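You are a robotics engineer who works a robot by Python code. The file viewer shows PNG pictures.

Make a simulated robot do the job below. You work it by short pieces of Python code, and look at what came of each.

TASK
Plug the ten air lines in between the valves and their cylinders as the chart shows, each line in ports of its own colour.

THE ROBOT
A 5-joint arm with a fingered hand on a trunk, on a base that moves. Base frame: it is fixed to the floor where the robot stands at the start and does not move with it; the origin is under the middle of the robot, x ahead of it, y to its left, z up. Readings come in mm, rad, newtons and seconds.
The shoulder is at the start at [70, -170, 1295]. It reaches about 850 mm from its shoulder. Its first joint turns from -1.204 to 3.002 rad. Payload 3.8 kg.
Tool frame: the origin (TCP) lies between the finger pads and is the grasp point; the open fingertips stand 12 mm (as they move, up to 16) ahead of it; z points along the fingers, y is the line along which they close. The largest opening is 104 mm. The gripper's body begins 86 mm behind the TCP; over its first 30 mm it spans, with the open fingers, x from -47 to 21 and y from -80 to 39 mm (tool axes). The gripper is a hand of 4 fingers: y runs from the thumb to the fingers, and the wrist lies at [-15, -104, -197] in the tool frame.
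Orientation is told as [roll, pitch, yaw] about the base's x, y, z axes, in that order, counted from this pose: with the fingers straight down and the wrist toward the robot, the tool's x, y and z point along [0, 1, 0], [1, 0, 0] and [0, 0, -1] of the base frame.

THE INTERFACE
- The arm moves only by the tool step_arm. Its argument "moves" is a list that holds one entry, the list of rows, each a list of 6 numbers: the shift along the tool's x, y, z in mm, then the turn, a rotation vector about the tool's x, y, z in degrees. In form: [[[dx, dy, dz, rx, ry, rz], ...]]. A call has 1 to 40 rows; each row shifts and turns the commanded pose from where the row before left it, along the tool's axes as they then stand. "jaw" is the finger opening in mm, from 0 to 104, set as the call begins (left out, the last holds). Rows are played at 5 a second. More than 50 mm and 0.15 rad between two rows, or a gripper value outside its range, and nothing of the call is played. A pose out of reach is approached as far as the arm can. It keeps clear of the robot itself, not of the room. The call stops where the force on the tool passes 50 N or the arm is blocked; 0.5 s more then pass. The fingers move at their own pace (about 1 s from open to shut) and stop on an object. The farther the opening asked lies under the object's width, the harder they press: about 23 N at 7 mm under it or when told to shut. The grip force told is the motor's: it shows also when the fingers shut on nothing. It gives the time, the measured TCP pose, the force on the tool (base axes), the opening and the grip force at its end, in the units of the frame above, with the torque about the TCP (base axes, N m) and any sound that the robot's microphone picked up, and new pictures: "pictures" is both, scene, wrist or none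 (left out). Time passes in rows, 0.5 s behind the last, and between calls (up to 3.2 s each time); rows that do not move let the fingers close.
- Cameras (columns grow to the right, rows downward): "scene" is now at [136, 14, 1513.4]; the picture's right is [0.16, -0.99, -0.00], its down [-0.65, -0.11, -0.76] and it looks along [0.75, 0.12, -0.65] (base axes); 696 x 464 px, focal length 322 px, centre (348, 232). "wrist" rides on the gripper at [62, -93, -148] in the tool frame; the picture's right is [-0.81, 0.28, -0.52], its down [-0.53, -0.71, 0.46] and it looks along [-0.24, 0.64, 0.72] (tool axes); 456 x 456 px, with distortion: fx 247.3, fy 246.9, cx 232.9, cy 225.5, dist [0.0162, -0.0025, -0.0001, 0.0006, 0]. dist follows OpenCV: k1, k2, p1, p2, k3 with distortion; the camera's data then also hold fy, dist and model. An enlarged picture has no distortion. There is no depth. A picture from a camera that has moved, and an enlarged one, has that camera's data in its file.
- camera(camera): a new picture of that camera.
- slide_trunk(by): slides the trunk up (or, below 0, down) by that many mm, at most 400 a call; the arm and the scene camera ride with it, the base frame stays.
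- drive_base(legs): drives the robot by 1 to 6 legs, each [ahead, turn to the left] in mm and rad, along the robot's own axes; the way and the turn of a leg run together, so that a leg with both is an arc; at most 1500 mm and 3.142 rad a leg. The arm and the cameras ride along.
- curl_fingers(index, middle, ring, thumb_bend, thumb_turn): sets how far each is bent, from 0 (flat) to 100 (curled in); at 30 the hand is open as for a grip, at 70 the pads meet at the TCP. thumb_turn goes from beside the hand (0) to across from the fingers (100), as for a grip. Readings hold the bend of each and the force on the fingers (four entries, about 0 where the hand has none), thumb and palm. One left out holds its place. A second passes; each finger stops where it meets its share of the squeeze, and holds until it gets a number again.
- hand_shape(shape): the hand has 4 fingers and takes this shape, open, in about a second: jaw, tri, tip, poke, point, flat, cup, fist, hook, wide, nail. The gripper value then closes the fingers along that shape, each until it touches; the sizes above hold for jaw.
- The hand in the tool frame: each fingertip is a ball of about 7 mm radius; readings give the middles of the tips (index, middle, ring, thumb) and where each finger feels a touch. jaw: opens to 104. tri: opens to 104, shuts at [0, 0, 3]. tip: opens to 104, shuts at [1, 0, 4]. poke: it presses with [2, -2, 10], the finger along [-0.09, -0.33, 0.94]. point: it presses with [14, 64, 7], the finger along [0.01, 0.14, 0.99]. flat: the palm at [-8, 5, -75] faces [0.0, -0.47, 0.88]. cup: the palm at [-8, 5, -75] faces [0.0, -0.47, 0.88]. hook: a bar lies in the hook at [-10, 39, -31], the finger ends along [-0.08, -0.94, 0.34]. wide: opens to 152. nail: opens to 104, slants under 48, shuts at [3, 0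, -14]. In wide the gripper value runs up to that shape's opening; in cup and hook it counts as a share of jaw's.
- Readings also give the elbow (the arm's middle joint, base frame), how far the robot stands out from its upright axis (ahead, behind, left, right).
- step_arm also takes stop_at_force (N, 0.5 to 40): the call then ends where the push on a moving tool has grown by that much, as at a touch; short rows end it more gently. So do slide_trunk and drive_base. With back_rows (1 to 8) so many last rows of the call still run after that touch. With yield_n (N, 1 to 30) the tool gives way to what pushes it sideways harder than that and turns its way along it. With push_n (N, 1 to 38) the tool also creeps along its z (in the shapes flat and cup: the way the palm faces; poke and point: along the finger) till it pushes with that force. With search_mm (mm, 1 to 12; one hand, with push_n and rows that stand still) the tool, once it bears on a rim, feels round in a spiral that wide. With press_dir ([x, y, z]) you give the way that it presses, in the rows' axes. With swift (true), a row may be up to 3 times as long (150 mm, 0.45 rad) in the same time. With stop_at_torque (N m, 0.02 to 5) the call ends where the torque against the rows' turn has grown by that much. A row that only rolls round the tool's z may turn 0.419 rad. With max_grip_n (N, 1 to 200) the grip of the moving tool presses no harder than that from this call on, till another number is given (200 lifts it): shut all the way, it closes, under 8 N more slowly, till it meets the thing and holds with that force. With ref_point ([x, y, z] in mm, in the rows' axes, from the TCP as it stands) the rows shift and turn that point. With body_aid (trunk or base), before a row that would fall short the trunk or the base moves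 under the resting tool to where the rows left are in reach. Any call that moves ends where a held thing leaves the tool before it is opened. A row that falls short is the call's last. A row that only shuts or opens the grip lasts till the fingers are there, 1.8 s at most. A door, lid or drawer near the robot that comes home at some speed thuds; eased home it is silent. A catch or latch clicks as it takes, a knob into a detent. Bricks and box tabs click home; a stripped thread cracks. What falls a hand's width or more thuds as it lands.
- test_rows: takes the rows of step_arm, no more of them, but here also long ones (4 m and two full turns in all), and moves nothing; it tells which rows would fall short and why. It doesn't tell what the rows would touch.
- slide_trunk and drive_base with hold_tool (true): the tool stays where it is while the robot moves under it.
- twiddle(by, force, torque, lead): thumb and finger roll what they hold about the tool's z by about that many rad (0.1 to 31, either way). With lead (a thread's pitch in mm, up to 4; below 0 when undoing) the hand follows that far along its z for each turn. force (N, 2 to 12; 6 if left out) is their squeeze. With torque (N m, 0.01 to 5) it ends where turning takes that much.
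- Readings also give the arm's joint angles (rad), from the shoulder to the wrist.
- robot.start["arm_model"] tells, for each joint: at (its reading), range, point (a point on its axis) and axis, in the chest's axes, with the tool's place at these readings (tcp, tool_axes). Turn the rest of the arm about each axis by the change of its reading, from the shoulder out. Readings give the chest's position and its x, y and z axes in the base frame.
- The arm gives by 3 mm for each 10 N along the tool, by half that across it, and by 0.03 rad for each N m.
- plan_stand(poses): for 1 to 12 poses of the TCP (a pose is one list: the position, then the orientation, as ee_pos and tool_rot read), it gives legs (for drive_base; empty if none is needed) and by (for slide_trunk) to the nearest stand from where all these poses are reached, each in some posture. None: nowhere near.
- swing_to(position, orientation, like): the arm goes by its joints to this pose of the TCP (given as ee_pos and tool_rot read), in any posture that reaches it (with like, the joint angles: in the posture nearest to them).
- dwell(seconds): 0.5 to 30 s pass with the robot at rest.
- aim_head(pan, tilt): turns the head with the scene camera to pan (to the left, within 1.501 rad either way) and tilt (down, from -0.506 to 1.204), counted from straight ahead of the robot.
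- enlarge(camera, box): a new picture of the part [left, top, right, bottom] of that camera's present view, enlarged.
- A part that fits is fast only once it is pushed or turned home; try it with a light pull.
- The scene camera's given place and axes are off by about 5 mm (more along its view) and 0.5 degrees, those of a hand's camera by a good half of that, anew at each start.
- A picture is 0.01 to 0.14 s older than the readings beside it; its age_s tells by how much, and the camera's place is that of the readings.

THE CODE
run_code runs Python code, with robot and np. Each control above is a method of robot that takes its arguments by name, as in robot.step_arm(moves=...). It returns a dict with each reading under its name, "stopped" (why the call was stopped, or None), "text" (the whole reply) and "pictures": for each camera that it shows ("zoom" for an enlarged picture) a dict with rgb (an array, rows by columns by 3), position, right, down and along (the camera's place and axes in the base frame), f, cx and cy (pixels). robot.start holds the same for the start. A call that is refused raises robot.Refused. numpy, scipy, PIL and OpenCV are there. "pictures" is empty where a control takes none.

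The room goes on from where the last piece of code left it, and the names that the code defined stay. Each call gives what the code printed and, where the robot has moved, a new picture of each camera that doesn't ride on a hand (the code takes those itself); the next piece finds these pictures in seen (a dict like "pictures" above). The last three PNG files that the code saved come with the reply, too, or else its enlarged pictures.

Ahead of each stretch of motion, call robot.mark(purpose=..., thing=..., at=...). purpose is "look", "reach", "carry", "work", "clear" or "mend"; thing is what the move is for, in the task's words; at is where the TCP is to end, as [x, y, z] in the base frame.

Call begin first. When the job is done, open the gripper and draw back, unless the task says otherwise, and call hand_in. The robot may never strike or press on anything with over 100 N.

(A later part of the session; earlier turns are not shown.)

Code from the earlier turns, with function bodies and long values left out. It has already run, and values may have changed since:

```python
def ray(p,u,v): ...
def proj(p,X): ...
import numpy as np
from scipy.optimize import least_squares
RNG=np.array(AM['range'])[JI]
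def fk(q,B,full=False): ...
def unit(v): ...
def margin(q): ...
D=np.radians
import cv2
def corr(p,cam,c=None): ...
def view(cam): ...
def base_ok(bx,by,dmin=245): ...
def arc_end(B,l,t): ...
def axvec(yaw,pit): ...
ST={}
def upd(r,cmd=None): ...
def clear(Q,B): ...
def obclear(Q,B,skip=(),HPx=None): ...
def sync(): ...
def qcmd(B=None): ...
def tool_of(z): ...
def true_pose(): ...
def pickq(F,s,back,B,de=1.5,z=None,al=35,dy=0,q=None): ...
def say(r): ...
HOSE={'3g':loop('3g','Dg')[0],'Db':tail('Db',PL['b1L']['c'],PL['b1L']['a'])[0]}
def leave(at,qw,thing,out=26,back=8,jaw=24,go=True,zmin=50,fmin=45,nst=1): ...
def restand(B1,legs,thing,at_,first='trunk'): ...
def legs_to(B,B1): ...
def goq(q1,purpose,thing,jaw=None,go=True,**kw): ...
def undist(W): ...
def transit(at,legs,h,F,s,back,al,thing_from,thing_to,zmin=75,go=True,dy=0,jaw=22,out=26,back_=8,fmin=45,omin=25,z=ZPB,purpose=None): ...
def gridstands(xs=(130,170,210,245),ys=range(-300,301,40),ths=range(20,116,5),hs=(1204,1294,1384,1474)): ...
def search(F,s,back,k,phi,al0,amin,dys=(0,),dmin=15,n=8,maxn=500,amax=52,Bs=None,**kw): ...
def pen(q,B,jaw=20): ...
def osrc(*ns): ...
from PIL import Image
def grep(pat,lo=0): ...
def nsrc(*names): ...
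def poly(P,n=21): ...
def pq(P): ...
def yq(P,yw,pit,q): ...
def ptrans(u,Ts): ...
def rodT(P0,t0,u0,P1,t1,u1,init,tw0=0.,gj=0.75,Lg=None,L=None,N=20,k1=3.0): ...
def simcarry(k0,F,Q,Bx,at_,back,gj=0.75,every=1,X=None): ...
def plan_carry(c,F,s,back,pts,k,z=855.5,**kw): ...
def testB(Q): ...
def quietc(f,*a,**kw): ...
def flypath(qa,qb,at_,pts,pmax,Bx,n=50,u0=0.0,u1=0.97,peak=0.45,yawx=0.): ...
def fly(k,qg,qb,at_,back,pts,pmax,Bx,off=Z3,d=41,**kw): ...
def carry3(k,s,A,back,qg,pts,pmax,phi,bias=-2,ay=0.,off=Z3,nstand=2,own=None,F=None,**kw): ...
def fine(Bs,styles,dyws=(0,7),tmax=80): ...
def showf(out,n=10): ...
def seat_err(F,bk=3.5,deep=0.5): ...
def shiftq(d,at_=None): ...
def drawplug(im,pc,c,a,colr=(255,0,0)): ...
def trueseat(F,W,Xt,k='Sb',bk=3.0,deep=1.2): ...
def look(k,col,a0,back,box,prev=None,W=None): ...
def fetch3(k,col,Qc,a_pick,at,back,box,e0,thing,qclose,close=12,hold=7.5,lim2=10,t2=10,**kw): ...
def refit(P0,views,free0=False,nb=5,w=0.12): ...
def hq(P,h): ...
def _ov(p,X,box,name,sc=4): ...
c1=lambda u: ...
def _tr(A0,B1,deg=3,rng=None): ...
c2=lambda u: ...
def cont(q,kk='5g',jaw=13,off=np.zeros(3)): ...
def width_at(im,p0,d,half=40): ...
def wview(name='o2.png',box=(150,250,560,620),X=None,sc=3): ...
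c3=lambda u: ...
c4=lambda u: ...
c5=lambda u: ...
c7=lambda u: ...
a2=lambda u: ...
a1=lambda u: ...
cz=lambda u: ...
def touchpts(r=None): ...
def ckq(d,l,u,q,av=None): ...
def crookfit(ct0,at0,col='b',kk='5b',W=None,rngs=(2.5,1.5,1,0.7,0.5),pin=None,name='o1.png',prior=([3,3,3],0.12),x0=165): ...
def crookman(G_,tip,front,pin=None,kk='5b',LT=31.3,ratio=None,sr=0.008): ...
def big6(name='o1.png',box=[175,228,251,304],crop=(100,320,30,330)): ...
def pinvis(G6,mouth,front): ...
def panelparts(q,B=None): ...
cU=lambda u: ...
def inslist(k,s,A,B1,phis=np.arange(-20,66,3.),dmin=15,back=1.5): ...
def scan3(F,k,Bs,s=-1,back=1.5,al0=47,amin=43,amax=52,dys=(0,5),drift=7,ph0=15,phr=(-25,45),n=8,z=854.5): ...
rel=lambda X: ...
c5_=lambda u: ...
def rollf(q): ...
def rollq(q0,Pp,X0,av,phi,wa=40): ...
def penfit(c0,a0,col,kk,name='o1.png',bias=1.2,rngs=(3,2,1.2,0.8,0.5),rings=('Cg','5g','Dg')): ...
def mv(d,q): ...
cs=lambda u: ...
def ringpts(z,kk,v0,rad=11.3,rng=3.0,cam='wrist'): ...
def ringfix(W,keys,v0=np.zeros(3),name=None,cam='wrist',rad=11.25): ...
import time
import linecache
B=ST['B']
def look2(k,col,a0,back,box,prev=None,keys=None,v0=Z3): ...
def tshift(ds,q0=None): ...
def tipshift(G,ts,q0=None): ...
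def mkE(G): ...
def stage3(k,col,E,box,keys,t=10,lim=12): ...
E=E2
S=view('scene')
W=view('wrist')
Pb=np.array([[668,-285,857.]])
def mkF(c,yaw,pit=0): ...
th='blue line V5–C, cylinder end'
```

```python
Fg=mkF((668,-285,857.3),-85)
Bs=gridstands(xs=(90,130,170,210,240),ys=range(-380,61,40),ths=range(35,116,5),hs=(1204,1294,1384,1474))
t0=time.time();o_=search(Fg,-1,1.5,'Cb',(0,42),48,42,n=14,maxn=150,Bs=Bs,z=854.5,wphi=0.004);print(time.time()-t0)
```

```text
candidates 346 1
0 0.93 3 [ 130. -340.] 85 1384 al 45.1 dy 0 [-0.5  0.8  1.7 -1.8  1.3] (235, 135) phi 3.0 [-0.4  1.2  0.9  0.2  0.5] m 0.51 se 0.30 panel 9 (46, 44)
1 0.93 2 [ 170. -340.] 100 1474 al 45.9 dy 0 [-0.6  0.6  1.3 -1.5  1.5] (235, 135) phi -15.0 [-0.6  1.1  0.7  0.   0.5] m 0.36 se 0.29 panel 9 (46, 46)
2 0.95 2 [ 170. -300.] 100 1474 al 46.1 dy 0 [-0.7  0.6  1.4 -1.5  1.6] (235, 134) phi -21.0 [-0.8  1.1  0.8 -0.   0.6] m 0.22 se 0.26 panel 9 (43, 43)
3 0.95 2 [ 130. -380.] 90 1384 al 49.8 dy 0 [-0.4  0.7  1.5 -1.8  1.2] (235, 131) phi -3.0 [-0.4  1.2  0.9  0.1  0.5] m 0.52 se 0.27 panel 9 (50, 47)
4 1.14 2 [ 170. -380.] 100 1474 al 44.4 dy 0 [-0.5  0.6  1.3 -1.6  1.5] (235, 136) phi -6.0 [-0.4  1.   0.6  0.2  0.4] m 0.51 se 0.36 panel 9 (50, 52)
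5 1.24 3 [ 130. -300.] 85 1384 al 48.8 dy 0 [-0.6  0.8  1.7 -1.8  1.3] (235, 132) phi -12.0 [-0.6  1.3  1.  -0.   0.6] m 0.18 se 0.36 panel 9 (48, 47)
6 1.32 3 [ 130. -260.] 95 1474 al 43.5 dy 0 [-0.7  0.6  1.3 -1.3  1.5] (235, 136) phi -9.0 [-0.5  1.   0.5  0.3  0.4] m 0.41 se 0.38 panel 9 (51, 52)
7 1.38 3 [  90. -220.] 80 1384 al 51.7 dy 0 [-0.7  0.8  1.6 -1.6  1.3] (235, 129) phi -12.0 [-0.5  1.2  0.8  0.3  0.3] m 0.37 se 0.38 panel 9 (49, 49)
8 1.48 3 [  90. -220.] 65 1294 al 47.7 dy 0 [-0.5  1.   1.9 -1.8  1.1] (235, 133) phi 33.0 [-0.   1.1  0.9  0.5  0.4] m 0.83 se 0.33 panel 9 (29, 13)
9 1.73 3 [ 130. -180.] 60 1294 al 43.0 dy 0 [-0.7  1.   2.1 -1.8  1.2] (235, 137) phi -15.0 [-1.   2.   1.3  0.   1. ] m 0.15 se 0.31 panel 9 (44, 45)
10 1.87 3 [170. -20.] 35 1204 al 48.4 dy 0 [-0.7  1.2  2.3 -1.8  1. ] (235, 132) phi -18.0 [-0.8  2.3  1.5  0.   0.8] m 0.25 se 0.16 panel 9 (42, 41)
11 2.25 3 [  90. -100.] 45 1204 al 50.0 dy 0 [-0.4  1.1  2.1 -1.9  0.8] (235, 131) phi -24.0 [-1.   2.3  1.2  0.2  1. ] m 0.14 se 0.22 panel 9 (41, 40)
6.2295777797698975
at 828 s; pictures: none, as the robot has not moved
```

```python
Bs=[]
for L in range(-340,-139,25):
    for t in range(0,41,4):
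        for t2 in (0,8,16):
            x=arc_end(B,L,D(t));x[2]+=D(t2)
            if not base_ok(x[0],x[1]): continue
            for h_ in (1380,1410,1440,1474):
                x2=x.copy();x2[3]=h_;Bs.append(((L,t,t2),x2,(abs(L)+D(t+t2)*400+40*(t2>0))/900+abs(h_-B[3])/1500+0.05*(h_>1385)))
print(len(Bs));o_=search(Fg,-1,1.5,'Cb',(-5,42),48,42,n=14,maxn=250,Bs=Bs,z=854.5,wphi=0.004,amax=54)
for c,lab,B1,*_ in o_[:8]:
    print(lab,round(B1[3]),[(yw,[(float(x[0]),round(float(margin(x[1])),2)) for x in pickq(mkF((668,-285,857.3),yw),-1,1.5,B1,0.5,854.5,47,0)]) for yw in (-75,-80,-90,-95)])
```

```text
840
candidates 373 1
0 0.73 (-240, 12, 16) [ 168. -348.] 96 1440 al 46.5 dy 0 [-0.6  0.6  1.5 -1.7  1.4] (235, 134) phi -14.0 [-0.7  1.2  0.9 -0.1  0.6] m 0.28 se 0.23 panel 9 (46, 46)
1 0.77 (-265, 8, 16) [ 152. -370.] 92 1410 al 46.5 dy 0 [-0.5  0.7  1.6 -1.8  1.3] (235, 134) phi -5.0 [-0.5  1.2  0.9  0.   0.5] m 0.41 se 0.25 panel 9 (51, 51)
2 0.79 (-265, 12, 16) [ 161. -372.] 96 1440 al 46.1 dy 0 [-0.5  0.6  1.5 -1.7  1.4] (235, 134) phi -8.0 [-0.5  1.1  0.8  0.   0.5] m 0.43 se 0.27 panel 9 (50, 50)
3 0.83 (-265, 28, 8) [ 198. -378.] 104 1474 al 48.6 dy 0 [-0.5  0.6  1.3 -1.6  1.5] (235, 132) phi -17.0 [-0.7  1.1  0.9 -0.2  0.5] m 0.31 se 0.23 panel 9 (44, 43)
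4 0.83 (-290, 28, 8) [ 194. -402.] 104 1474 al 48.1 dy 0 [-0.5  0.6  1.3 -1.6  1.5] (235, 133) phi -14.0 [-0.6  1.1  0.8 -0.1  0.5] m 0.42 se 0.25 panel 9 (46, 46)
5 0.84 (-265, 4, 16) [ 143. -367.] 88 1380 al 46.5 dy 0 [-0.5  0.7  1.7 -1.8  1.3] (235, 134) phi -2.0 [-0.5  1.3  1.   0.   0.6] m 0.41 se 0.26 panel 9 (50, 49)
6 0.85 (-265, 20, 8) [ 179. -376.] 96 1440 al 42.6 dy 0 [-0.6  0.6  1.5 -1.7  1.5] (235, 137) phi -8.0 [-0.6  1.2  0.9  0.   0.6] m 0.35 se 0.24 panel 9 (50, 51)
7 0.88 (-315, 24, 8) [ 180. -426.] 100 1440 al 47.7 dy 0 [-0.4  0.6  1.4 -1.8  1.4] (235, 133) phi -8.0 [-0.5  1.1  0.8 -0.1  0.5] m 0.48 se 0.25 panel 9 (49, 50)
8 0.89 (-240, 8, 16) [ 160. -346.] 92 1410 al 47.3 dy 0 [-0.6  0.7  1.6 -1.8  1.4] (235, 133) phi -14.0 [-0.7  1.3  1.  -0.1  0.6] m 0.21 se 0.24 panel 9 (47, 47)
9 0.89 (-265, 16, 8) [ 170. -374.] 92 1410 al 43.3 dy 0 [-0.5  0.7  1.6 -1.8  1.4] (235, 136) phi -5.0 [-0.6  1.3  1.  -0.   0.7] m 0.32 se 0.22 panel 9 (51, 52)
10 0.90 (-290, 24, 8) [ 184. -402.] 100 1440 al 49.0 dy 0 [-0.5  0.6  1.4 -1.8  1.4] (235, 132) phi -14.0 [-0.7  1.2  0.9 -0.2  0.6] m 0.35 se 0.22 panel 9 (46, 46)
11 0.92 (-240, 20, 16) [ 184. -352.] 104 1474 al 51.8 dy 0 [-0.6  0.6  1.3 -1.6  1.5] (235, 129) phi -23.0 [-0.7  1.1  0.9 -0.2  0.5] m 0.29 se 0.23 panel 9 (42, 41)
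12 0.92 (-240, 16, 16) [ 176. -350.] 100 1474 al 43.8 dy 0 [-0.6  0.6  1.4 -1.5  1.5] (235, 136) phi -11.0 [-0.6  1.1  0.8  0.1  0.5] m 0.36 se 0.29 panel 9 (47, 48)
13 0.93 (-215, 16, 16) [ 182. -326.] 100 1474 al 42.1 dy 0 [-0.7  0.6  1.4 -1.5  1.6] (235, 137) phi -14.0 [-0.7  1.1  0.8  0.   0.6] m 0.24 se 0.26 panel 9 (46, 47)
(-240, 12, 16) 1440 [(-75, []), (-80, [(37.6, 0.41)]), (-90, [(52.9, 0.25)]), (-95, [(58.3, 0.2)])]
(-265, 8, 16) 1410 [(-75, [(35.6, 0.42)]), (-80, [(41.6, 0.34)]), (-90, [(50.9, 0.18)]), (-95, [(54.9, 0.12)])]
(-265, 12, 16) 1440 [(-75, [(28.8, 0.33)]), (-80, [(39.3, 0.45)]), (-90, [(51.6, 0.26)]), (-95, [(56.4, 0.21)])]
(-265, 28, 8) 1474 [(-75, []), (-80, [(31.2, 0.37)]), (-90, [(56.5, 0.29)]), (-95, [(62.4, 0.27)])]
(-290, 28, 8) 1474 [(-75, []), (-80, [(37.8, 0.5)]), (-90, [(55.0, 0.3)]), (-95, [(60.2, 0.28)])]
(-265, 4, 16) 1380 [(-75, [(39.1, 0.35)]), (-80, [(42.9, 0.26)]), (-90, [(49.9, 0.11)]), (-95, [(53.2, 0.05)])]
(-265, 20, 8) 1440 [(-75, []), (-80, [(33.6, 0.44)]), (-90, [(49.2, 0.23)]), (-95, [(54.7, 0.17)])]
(-315, 24, 8) 1440 [(-75, [(34.3, 0.48)]), (-80, [(41.8, 0.34)]), (-90, [(52.7, 0.2)]), (-95, [(57.1, 0.17)])]
at 828 s; pictures: none, as the robot has not moved
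```

```python
nsrc('base_ok','restand');ks=sorted(int(x[4:]) for x in linecache.cache if x.startswith('code') and x[4:].isdigit())
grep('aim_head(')
p0=robot.start['pictures']['scene'];Image.fromarray(cv2.resize(p0['rgb'],None,fx=1.5,fy=1.5,interpolation=cv2.INTER_CUBIC)).save('o1.png')
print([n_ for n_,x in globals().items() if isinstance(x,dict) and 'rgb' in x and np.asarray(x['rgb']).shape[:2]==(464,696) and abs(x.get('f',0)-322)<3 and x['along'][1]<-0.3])
```

```text
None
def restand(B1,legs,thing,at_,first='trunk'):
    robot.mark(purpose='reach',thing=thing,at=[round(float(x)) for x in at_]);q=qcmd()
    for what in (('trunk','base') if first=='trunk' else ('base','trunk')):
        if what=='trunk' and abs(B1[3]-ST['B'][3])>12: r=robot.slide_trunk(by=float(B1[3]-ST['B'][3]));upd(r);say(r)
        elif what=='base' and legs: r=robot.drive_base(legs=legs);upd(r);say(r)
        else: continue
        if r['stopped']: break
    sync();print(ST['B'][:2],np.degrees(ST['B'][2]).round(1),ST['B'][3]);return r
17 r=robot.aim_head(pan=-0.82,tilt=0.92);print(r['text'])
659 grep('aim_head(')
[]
at 828 s; pictures: o1.png
```

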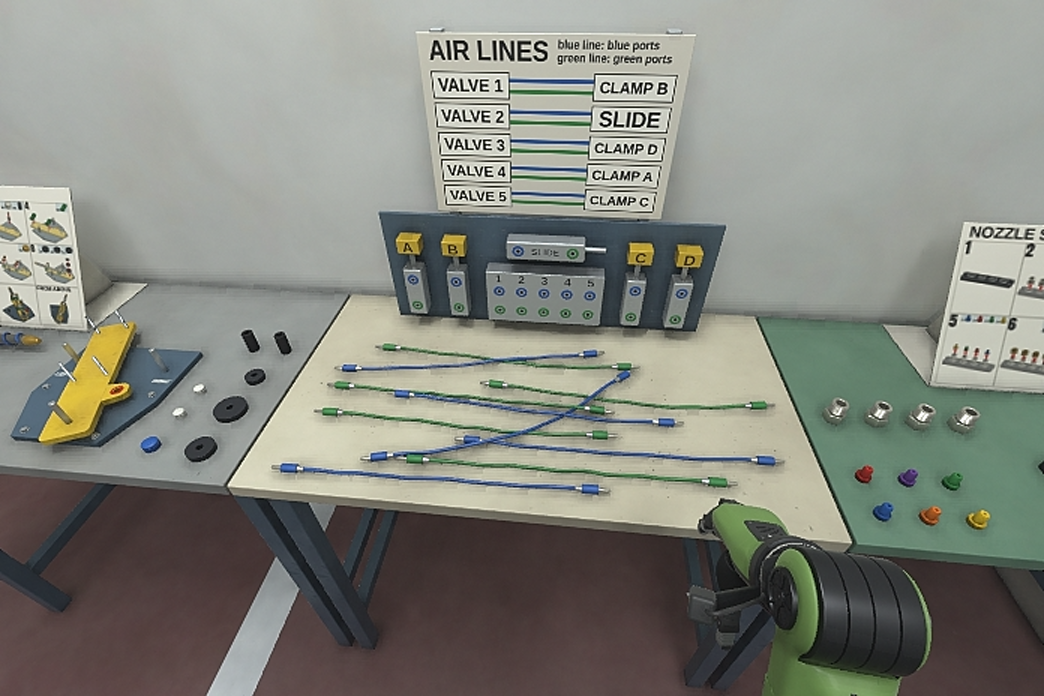

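```python
B1=o_[2][2].copy();legs,_=legs_to(B,B1);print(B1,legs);osrc('trial');osrc('leave_to');osrc('check')
at=E['av'].copy()
transit(at,legs,B1[3],Fg,-1,1.5,47,'green line V5–C',th,go=False,jaw=21,z=854.5)
```

```text
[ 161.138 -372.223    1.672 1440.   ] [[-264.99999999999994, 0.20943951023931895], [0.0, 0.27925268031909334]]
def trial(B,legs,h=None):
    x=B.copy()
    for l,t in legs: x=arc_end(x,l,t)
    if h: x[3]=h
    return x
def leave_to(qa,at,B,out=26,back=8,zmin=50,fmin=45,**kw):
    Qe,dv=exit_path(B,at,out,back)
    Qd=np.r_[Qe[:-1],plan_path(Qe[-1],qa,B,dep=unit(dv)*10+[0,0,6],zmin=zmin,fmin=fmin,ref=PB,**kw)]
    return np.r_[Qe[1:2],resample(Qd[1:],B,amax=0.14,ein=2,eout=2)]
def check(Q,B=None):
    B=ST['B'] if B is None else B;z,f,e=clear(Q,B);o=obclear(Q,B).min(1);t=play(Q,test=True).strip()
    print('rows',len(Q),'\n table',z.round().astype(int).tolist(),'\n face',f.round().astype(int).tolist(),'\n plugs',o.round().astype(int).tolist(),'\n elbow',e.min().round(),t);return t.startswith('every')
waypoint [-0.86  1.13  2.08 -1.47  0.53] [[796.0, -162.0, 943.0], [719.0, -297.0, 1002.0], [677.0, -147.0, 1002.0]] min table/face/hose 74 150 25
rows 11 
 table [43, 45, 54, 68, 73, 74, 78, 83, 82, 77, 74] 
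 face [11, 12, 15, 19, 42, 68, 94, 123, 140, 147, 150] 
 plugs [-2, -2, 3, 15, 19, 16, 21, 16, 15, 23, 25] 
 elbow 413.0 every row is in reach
at 828 s; pictures: scene
```

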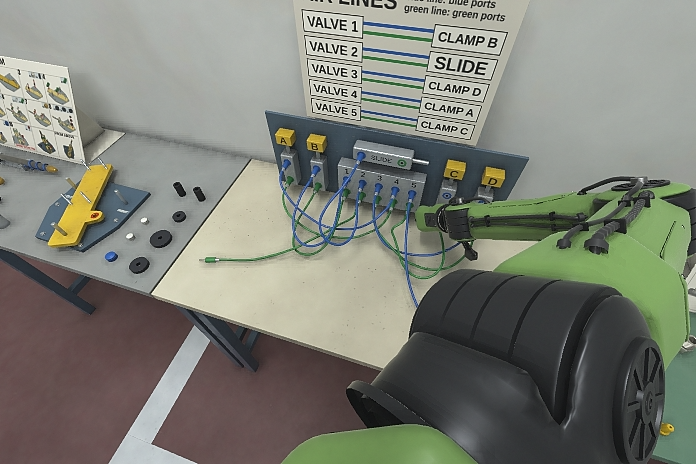

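```python
qw=np.array([-0.86,1.13,2.08,-1.47,0.53]);Q=leave(at,qw,'green line V5–C',jaw=21,go=False);print([pen(q,B,21) for q in Q])
if all(min([99]+[x for kk,x in pen(q,B,21).items() if kk!='5g'])>3 for q in Q):
    Q=leave(at,qw,'green line V5–C',jaw=21);v=np.zeros(3);pW8=wview(box=(0,0,684,684),sc=1,name='o2.png',X=np.array([[668,-285,857.]]))
```

```text
rows 11 
 table [43, 45, 54, 68, 73, 74, 78, 83, 82, 77, 75] 
 face [11, 12, 15, 19, 42, 67, 93, 122, 140, 146, 149] 
 plugs [-2, -2, 3, 15, 19, 16, 20, 16, 14, 22, 24] 
 elbow 414.0 every row is in reach
[{'pl': 0}, {'pl': 0}, {'pl': 4}, {}, {}, {}, {}, {}, {'3b': 10}, {}, {}]
at 828 s; pictures: scene
```

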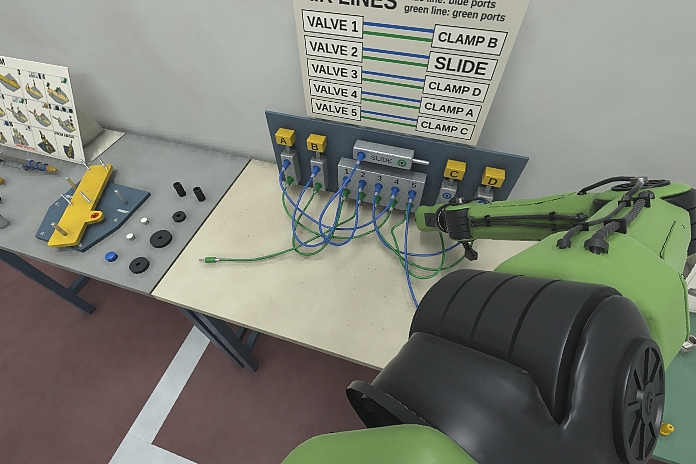

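```python
Q=leave(at,qw,'green line V5–C',jaw=21);v=np.zeros(3);pW8=wview(box=(0,0,684,684),sc=1,name='o2.png',X=np.array([[668,-285,857.]]))
```

```text
rows 11 
 table [43, 45, 54, 68, 73, 74, 78, 83, 82, 77, 75] 
 face [11, 12, 15, 19, 42, 67, 93, 122, 140, 146, 149] 
 plugs [-2, -2, 3, 15, 19, 16, 20, 16, 14, 22, 24] 
 elbow 414.0 every row is in reach
  t 831.1 F [-0.2 -0.4 -0.5] w 23.7 g 0.0 stop None heard None
[0.1, 0.0, 0.0, 0.0, 0.1, 0.0]
at 831 s; pictures: scene, o2.png
```

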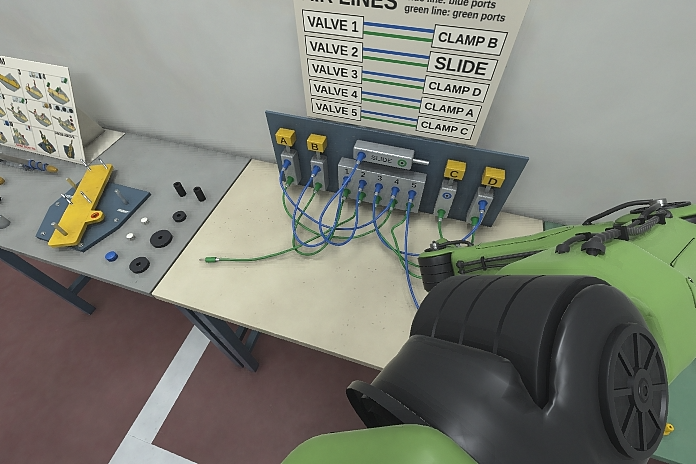

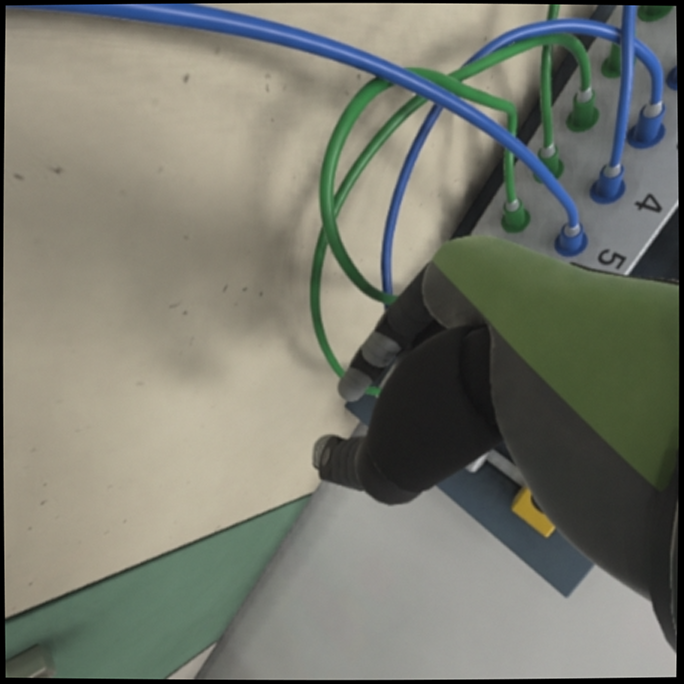

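```python
W=true_pose();U=undist(W);pU=corr(U,'wrist');S=view('scene');pS=corr(S,'scene');print(pU['position'])
def gridview(pU,rgb,name,sc=1.5,xs=range(550,951,50),ys=range(-450,101,50),X=None,zz=853):
    im=cv2.resize(rgb,None,fx=sc,fy=sc,interpolation=cv2.INTER_CUBIC)
    for x in xs:
        for y in ys:
            P=np.array([[x,y,zz]],float)
            if (P[0]-pU['position'])@pU['along']<20: continue
            u=(proj(pU,P)[0]+.5)*sc
            if 0<u[0]<im.shape[1] and 0<u[1]<im.shape[0]: cv2.circle(im,(int(u[0]),int(u[1])),2,(255,0,0),-1);cv2.putText(im,f'{x},{y}',(int(u[0])+3,int(u[1])),0,0.35,(120,0,0),1)
    if X is not None:
        for P in X:
            if (P-pU['position'])@pU['along']>20: u=(proj(pU,P[None])[0]+.5)*sc;cv2.circle(im,(int(u[0]),int(u[1])),3,(255,255,0),-1)
    Image.fromarray(im).save(name)
gridview(pU,U['rgb'],'o1.png',X=HOSE['5b']);gridview(pS,S['rgb'],'o2.png',sc=2,X=HOSE['5b'],xs=range(550,951,100),ys=range(-400,101,100))
```

```text
[ 639.254 -109.572 1004.584]
at 831 s; pictures: o1.png, o2.png
```

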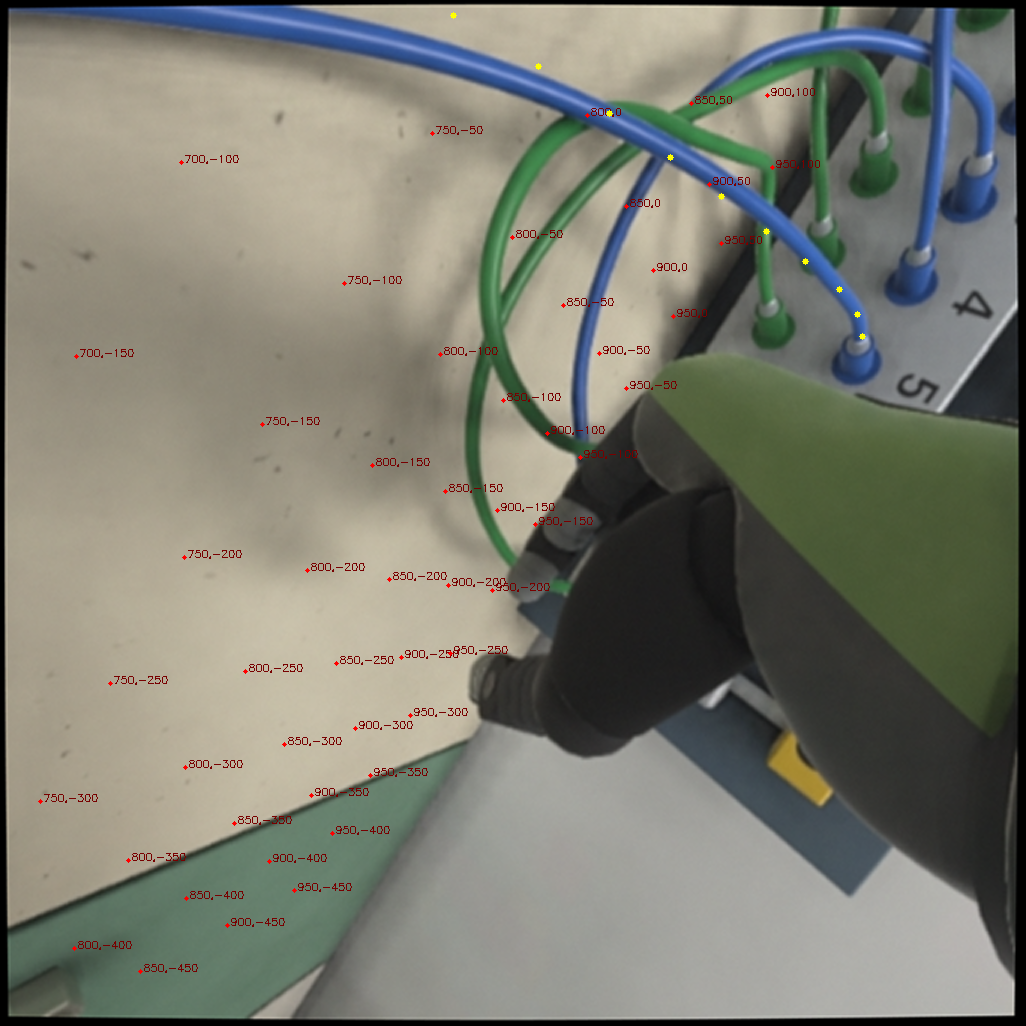

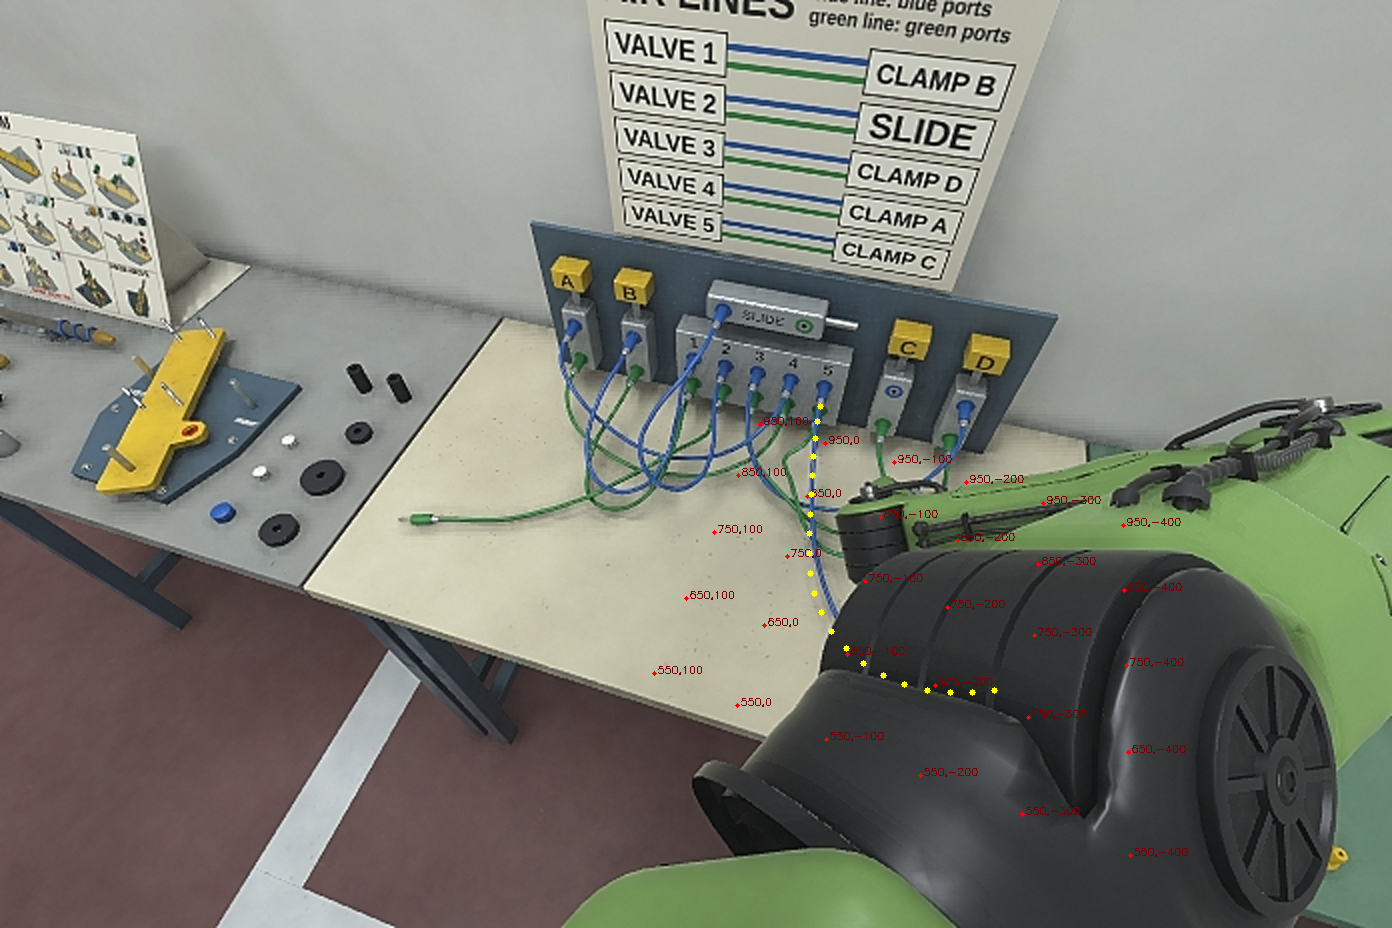

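```python
r=restand(B1,legs,th,Fg['c'],first='trunk');B=ST['B']
W=true_pose();U=undist(W);pU=corr(U,'wrist');print(pU['position'],ST['p']);gridview(pU,U['rgb'],'o1.png',X=HOSE['5b'])
```

```text
t 832.4 F [ 0.   0.3 -0.1] w 23.7 g 0.1 stop None heard None
  t 835.4 F [0.  0.1 0.3] w 23.7 g 0.0 stop None heard None
   sync: meas-cmd [-0.1 -1.   0.5] [-1.  1. -0.]
[ 162.6 -366.8] 95.7 1437.4
[ 516.307 -170.484 1063.693] [ 678.406 -139.283 1000.006]
at 835 s; pictures: scene, o1.png
```

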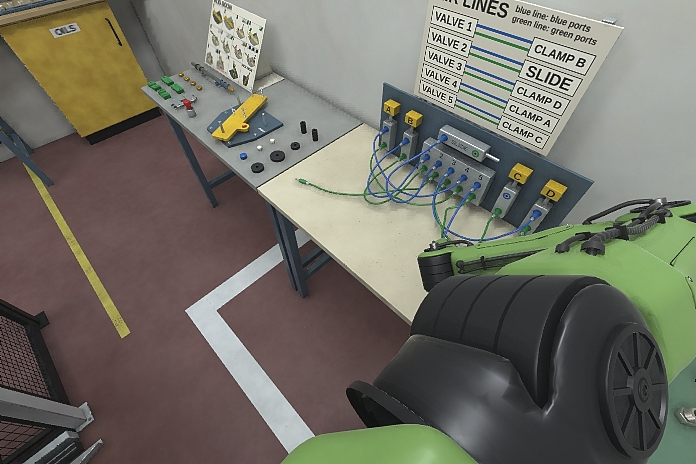

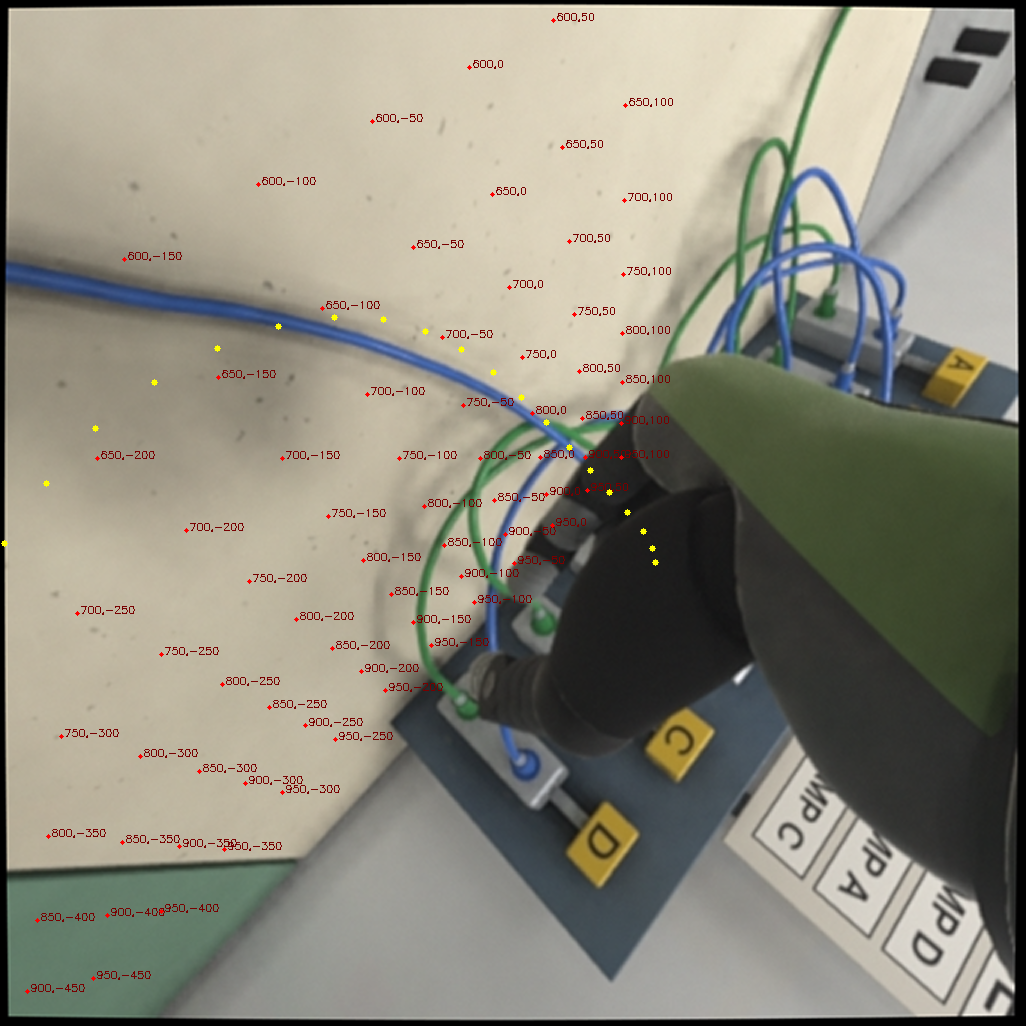

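```python
print(pU['f'],U['rgb'].shape)
im=U['rgb'].astype(float);hb=(im[...,2]-im[...,0])/(im.sum(2)+1)
for u in (8,30,60,100,150,200,250,300):
    col_=hb[150:300,u];m=col_>0.5*(col_.max()+np.median(col_));idx=np.where(m)[0];vv=150+idx.mean();o_,d_=ray(pU,u,vv);t=(853-o_[2])/d_[2];P=o_+t*d_
    Pn=o_+(t*d_);dep=(P-pU['position'])@pU['along'];dirh=unit(np.array([-.57,-.82,0]));nn=unit(np.cross(dirh,unit(d_)));w=abs((proj(pU,np.array([P+2.8*nn]))-proj(pU,np.array([P-2.8*nn])))[0,1])
    print(u,round(vv,1),len(idx),'expected on table %.1f'%w,P.round())
Image.fromarray(U['rgb'][120:300,0:400]).resize((1200,540),Image.BICUBIC).save('o1.png')
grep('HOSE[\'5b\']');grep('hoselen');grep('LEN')
```

```text
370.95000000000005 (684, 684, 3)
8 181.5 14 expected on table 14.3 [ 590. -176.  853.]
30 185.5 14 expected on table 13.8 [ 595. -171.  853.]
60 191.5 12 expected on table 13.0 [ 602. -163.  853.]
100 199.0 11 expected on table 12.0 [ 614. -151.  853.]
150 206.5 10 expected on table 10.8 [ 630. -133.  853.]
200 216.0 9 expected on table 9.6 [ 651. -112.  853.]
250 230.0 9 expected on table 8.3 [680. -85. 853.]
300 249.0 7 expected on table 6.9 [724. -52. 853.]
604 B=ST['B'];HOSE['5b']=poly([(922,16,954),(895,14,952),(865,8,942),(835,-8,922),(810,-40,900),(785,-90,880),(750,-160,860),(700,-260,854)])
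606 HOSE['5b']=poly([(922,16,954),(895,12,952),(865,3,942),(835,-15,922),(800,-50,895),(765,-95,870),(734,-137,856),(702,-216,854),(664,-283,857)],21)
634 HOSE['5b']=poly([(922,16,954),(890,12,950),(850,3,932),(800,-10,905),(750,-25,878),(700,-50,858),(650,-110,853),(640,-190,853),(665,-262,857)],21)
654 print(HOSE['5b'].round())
at 835 s; pictures: o1.png
```

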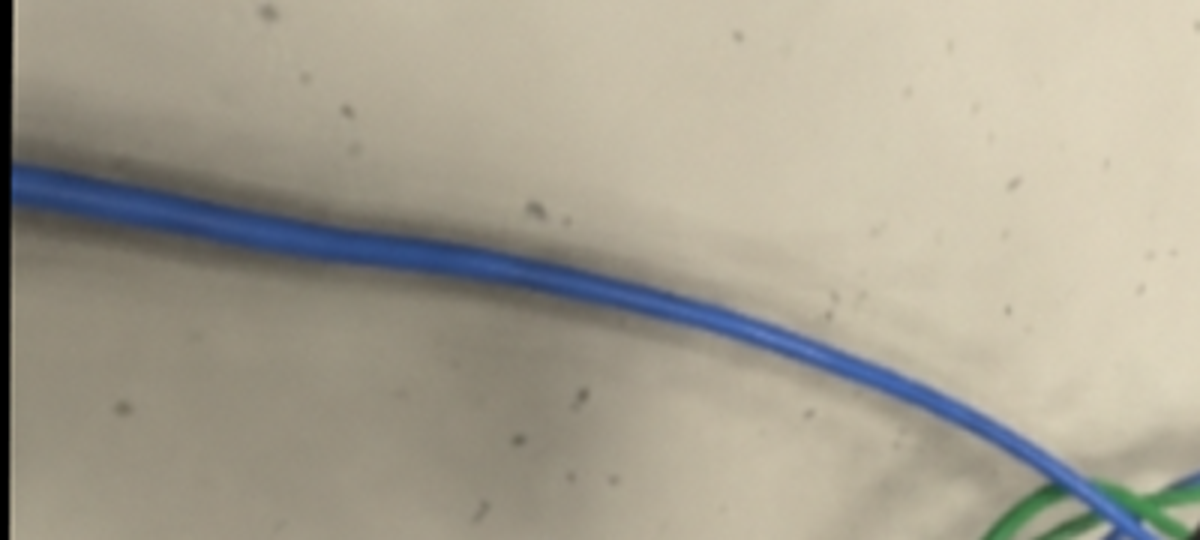

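```python
HOSE['5b']=poly([(922,16,954),(890,12,950),(850,3,932),(800,-12,905),(760,-30,880),(724,-50,863),(680,-85,854),(651,-112,853),(614,-151,853),(590,-176,853),(577,-191,856)],21)
Fg=mkF((562,-208,857.3),-131);osrc('base_ok')
for dy in (-20,-10,0,10,20,30,40): print(dy,[(float(x[0]),round(float(margin(x[1])),2),x[1].round(1)) for x in pickq(Fg,-1,1.5,B,0.5,854.5,47,dy)])
Bs=gridstands(xs=(10,50,90,130,170,210,240),ys=range(-420,301,40),ths=range(0,116,5),hs=(1114,1204,1294,1384,1474))
t0=time.time();o_=search(Fg,-1,1.5,'Cb',(0,50),48,36,n=14,maxn=200,Bs=Bs,z=854.5,wphi=0.004,amax=56,dys=(0,5));print(time.time()-t0)
```

```text
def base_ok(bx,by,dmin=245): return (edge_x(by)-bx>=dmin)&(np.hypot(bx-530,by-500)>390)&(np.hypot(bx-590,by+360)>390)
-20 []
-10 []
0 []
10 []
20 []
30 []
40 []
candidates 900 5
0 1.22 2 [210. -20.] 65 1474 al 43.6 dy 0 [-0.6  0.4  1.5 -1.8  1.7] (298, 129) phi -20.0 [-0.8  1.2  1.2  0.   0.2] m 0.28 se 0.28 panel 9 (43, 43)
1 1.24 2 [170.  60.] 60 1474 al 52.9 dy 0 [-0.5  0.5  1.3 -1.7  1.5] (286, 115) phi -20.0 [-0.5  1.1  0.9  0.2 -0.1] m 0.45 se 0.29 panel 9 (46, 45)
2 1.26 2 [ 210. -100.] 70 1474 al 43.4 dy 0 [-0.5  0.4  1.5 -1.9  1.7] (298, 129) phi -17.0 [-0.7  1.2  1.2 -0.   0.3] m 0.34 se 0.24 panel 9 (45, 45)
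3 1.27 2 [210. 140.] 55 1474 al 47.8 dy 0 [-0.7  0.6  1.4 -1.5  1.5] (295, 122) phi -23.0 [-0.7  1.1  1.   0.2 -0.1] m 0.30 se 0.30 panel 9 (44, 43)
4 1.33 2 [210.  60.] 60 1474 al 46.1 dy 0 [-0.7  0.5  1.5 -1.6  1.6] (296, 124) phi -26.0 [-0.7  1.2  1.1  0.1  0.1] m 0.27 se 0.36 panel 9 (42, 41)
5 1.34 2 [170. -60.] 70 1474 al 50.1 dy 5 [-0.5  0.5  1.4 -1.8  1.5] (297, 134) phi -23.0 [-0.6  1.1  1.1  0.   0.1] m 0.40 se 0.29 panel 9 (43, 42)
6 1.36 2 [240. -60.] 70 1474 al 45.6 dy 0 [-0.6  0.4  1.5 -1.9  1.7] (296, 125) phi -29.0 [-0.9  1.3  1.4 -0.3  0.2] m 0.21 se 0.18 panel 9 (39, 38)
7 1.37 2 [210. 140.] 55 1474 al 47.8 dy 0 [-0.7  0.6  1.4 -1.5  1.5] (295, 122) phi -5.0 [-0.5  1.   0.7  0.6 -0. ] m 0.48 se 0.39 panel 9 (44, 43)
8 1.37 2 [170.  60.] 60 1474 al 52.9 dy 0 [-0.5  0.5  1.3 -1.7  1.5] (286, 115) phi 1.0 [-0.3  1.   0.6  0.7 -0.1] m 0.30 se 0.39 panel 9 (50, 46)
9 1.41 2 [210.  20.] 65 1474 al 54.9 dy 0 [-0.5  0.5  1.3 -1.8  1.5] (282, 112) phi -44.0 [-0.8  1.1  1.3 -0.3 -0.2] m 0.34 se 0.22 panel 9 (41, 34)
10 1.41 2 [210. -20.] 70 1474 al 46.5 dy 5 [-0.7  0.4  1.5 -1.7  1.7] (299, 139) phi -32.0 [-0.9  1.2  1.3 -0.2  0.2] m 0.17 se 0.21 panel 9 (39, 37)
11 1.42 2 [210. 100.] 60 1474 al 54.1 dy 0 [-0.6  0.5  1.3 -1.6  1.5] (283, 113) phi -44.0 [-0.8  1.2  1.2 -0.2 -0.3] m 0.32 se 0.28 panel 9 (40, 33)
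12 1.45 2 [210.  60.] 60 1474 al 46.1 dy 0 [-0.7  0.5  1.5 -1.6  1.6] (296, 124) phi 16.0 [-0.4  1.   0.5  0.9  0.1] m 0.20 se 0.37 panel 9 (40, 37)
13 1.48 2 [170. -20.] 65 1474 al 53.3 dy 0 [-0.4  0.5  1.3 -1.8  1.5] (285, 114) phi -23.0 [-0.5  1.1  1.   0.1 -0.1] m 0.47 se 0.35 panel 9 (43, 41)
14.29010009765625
at 835 s; pictures: none, as the robot has not moved
```

```python
Wc=corr(W,'wrist');pt,Rt=tool_of(W);CAMT=(Rt.T@(np.array(Wc['position'])-pt),Rt.T@Wc['right'],Rt.T@Wc['down'],Rt.T@Wc['along'])
def seew(q,Bx,P):
    p,R=fk(q,Bx);d=R.T@(np.array(P,float)-p)-CAMT[0];z_=d@CAMT[3];return (round(233+247*(d@CAMT[1])/z_),round(226+247*(d@CAMT[2])/z_),round(z_))
B1=o_[2][2].copy();qh_=o_[2][4];qa=qcmd();Bh=B.copy();Bh[3]=1474
for u in (0,0.2,0.4,0.5,0.6,0.7,0.8,1.0):
    q=qa+(qh_-qa)*u;print(u,[(fk(q,b)[0].round().astype(int).tolist(),seew(q,b,Fg['c']),int(clear([q],b)[0][0])) for b in (Bh,B1)])
```

```text
0 [([679, -140, 1037], (-109, 86, 139), 169), ([773, -120, 1037], (-633, 127, 77), 169)]
0.2 [([683, -180, 1005], (-115, 165, 126), 138), ([760, -157, 1005], (-442, 370, 87), 138)]
0.4 [([670, -219, 968], (-59, 232, 122), 102), ([731, -187, 968], (-169, 457, 112), 102)]
0.5 [([656, -237, 948], (-18, 249, 121), 83), ([711, -197, 948], (-57, 456, 127), 83)]
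0.6 [([638, -254, 928], (27, 253, 121), 64), ([688, -205, 928], (33, 436, 141), 64)]
0.7 [([617, -270, 909], (70, 243, 120), 45), ([661, -209, 909], (104, 406, 154), 45)]
0.8 [([591, -284, 891], (110, 220, 118), 27), ([632, -211, 891], (159, 369, 165), 27)]
1.0 [([529, -307, 859], (172, 129, 107), -3), ([566, -205, 859], (229, 281, 177), -3)]
at 835 s; pictures: none, as the robot has not moved
```

```python
legs,_=legs_to(Bh,B1);print(legs);Bs=[Bh.copy()];x=Bh.copy()
for l,t in legs:
    Bs+=[arc_end(x,l*u,t*u) for u in (0.33,0.66,1)];x=Bs[-1].copy()
def seewf(q,Bx,P):
    p,R=fk(q,Bx);d=R.T@(np.array(P,float)-p)-CAMT[0];z_=max(d@CAMT[3],20);return np.array([233+247*(d@CAMT[1])/z_,226+247*(d@CAMT[2])/z_])
def f(q):
    o=[(q-qa)*30,(q-qh_)*45,np.clip(0.12-(q-RNG[:,0]),0,None)*2000,np.clip(0.12-(RNG[:,1]-q),0,None)*2000]
    for b in Bs: o.append(np.clip(70-clear([q],b)[0],0,None)*10);o.append(np.clip(25-obclear([q],b)[0].min(),0,None)[None]*10)
    u=seewf(q,Bh,Fg['c']);o+=[np.clip(np.array([85,85])-u,0,None)*3,np.clip(u-np.array([200,370]),0,None)*3]
    return np.concatenate(o)
qw=least_squares(f,qa+(qh_-qa)*0.6).x;print(qw.round(2),[(fk(qw,b)[0].round().tolist(),seew(qw,b,Fg['c']),int(clear([qw],b)[0][0])) for b in (B,Bh,B1)])
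```

```text
[[0.0, -0.1015494951102267], [272.33804392261965, -0.3464785261763108]]
[-0.54  0.68  1.76 -1.78  1.34] [([625.0, -209.0, 897.0], (125, 339, 143), 33), ([625.0, -209.0, 933.0], (85, 324, 159), 69), ([695.0, -158.0, 933.0], (111, 457, 182), 69)]
at 835 s; pictures: none, as the robot has not moved
```

```python
robot.mark(purpose='reach',thing=th,at=fk(qw,Bh)[0].round().tolist());r=robot.slide_trunk(by=float(1474-B[3]));upd(r);say(r);sync();B=ST['B']
Q=goq(qw,'reach',th,jaw=21,zmin=55,fmin=40)
W=true_pose();U=undist(W);pU=corr(U,'wrist');print(pU['position'],ST['p']);gridview(pU,U['rgb'],'o1.png',X=HOSE['5b'],xs=range(450,951,50))
```

```text
t 836.4 F [-0.4  0.7 -0.3] w 23.7 g 0.0 stop None heard None
   sync: meas-cmd [-1.   0.3  0.7] [ 3. -2.  0.]
rows 12 
 table [166, 161, 152, 142, 132, 122, 112, 101, 91, 80, 72, 68] 
 face [276, 278, 282, 285, 287, 290, 290, 291, 294, 298, 302, 304] 
 plugs [163, 161, 157, 154, 152, 152, 148, 145, 143, 143, 145, 146] 
 elbow 381.0 every row is in reach
  t 839.3 F [ 0.  -0.7 -0.1] w 23.7 g 0.0 stop None heard None
[ 514.197  -95.216 1009.003] [ 626.814 -208.33   932.66 ]
at 839 s; pictures: scene, o1.png
```

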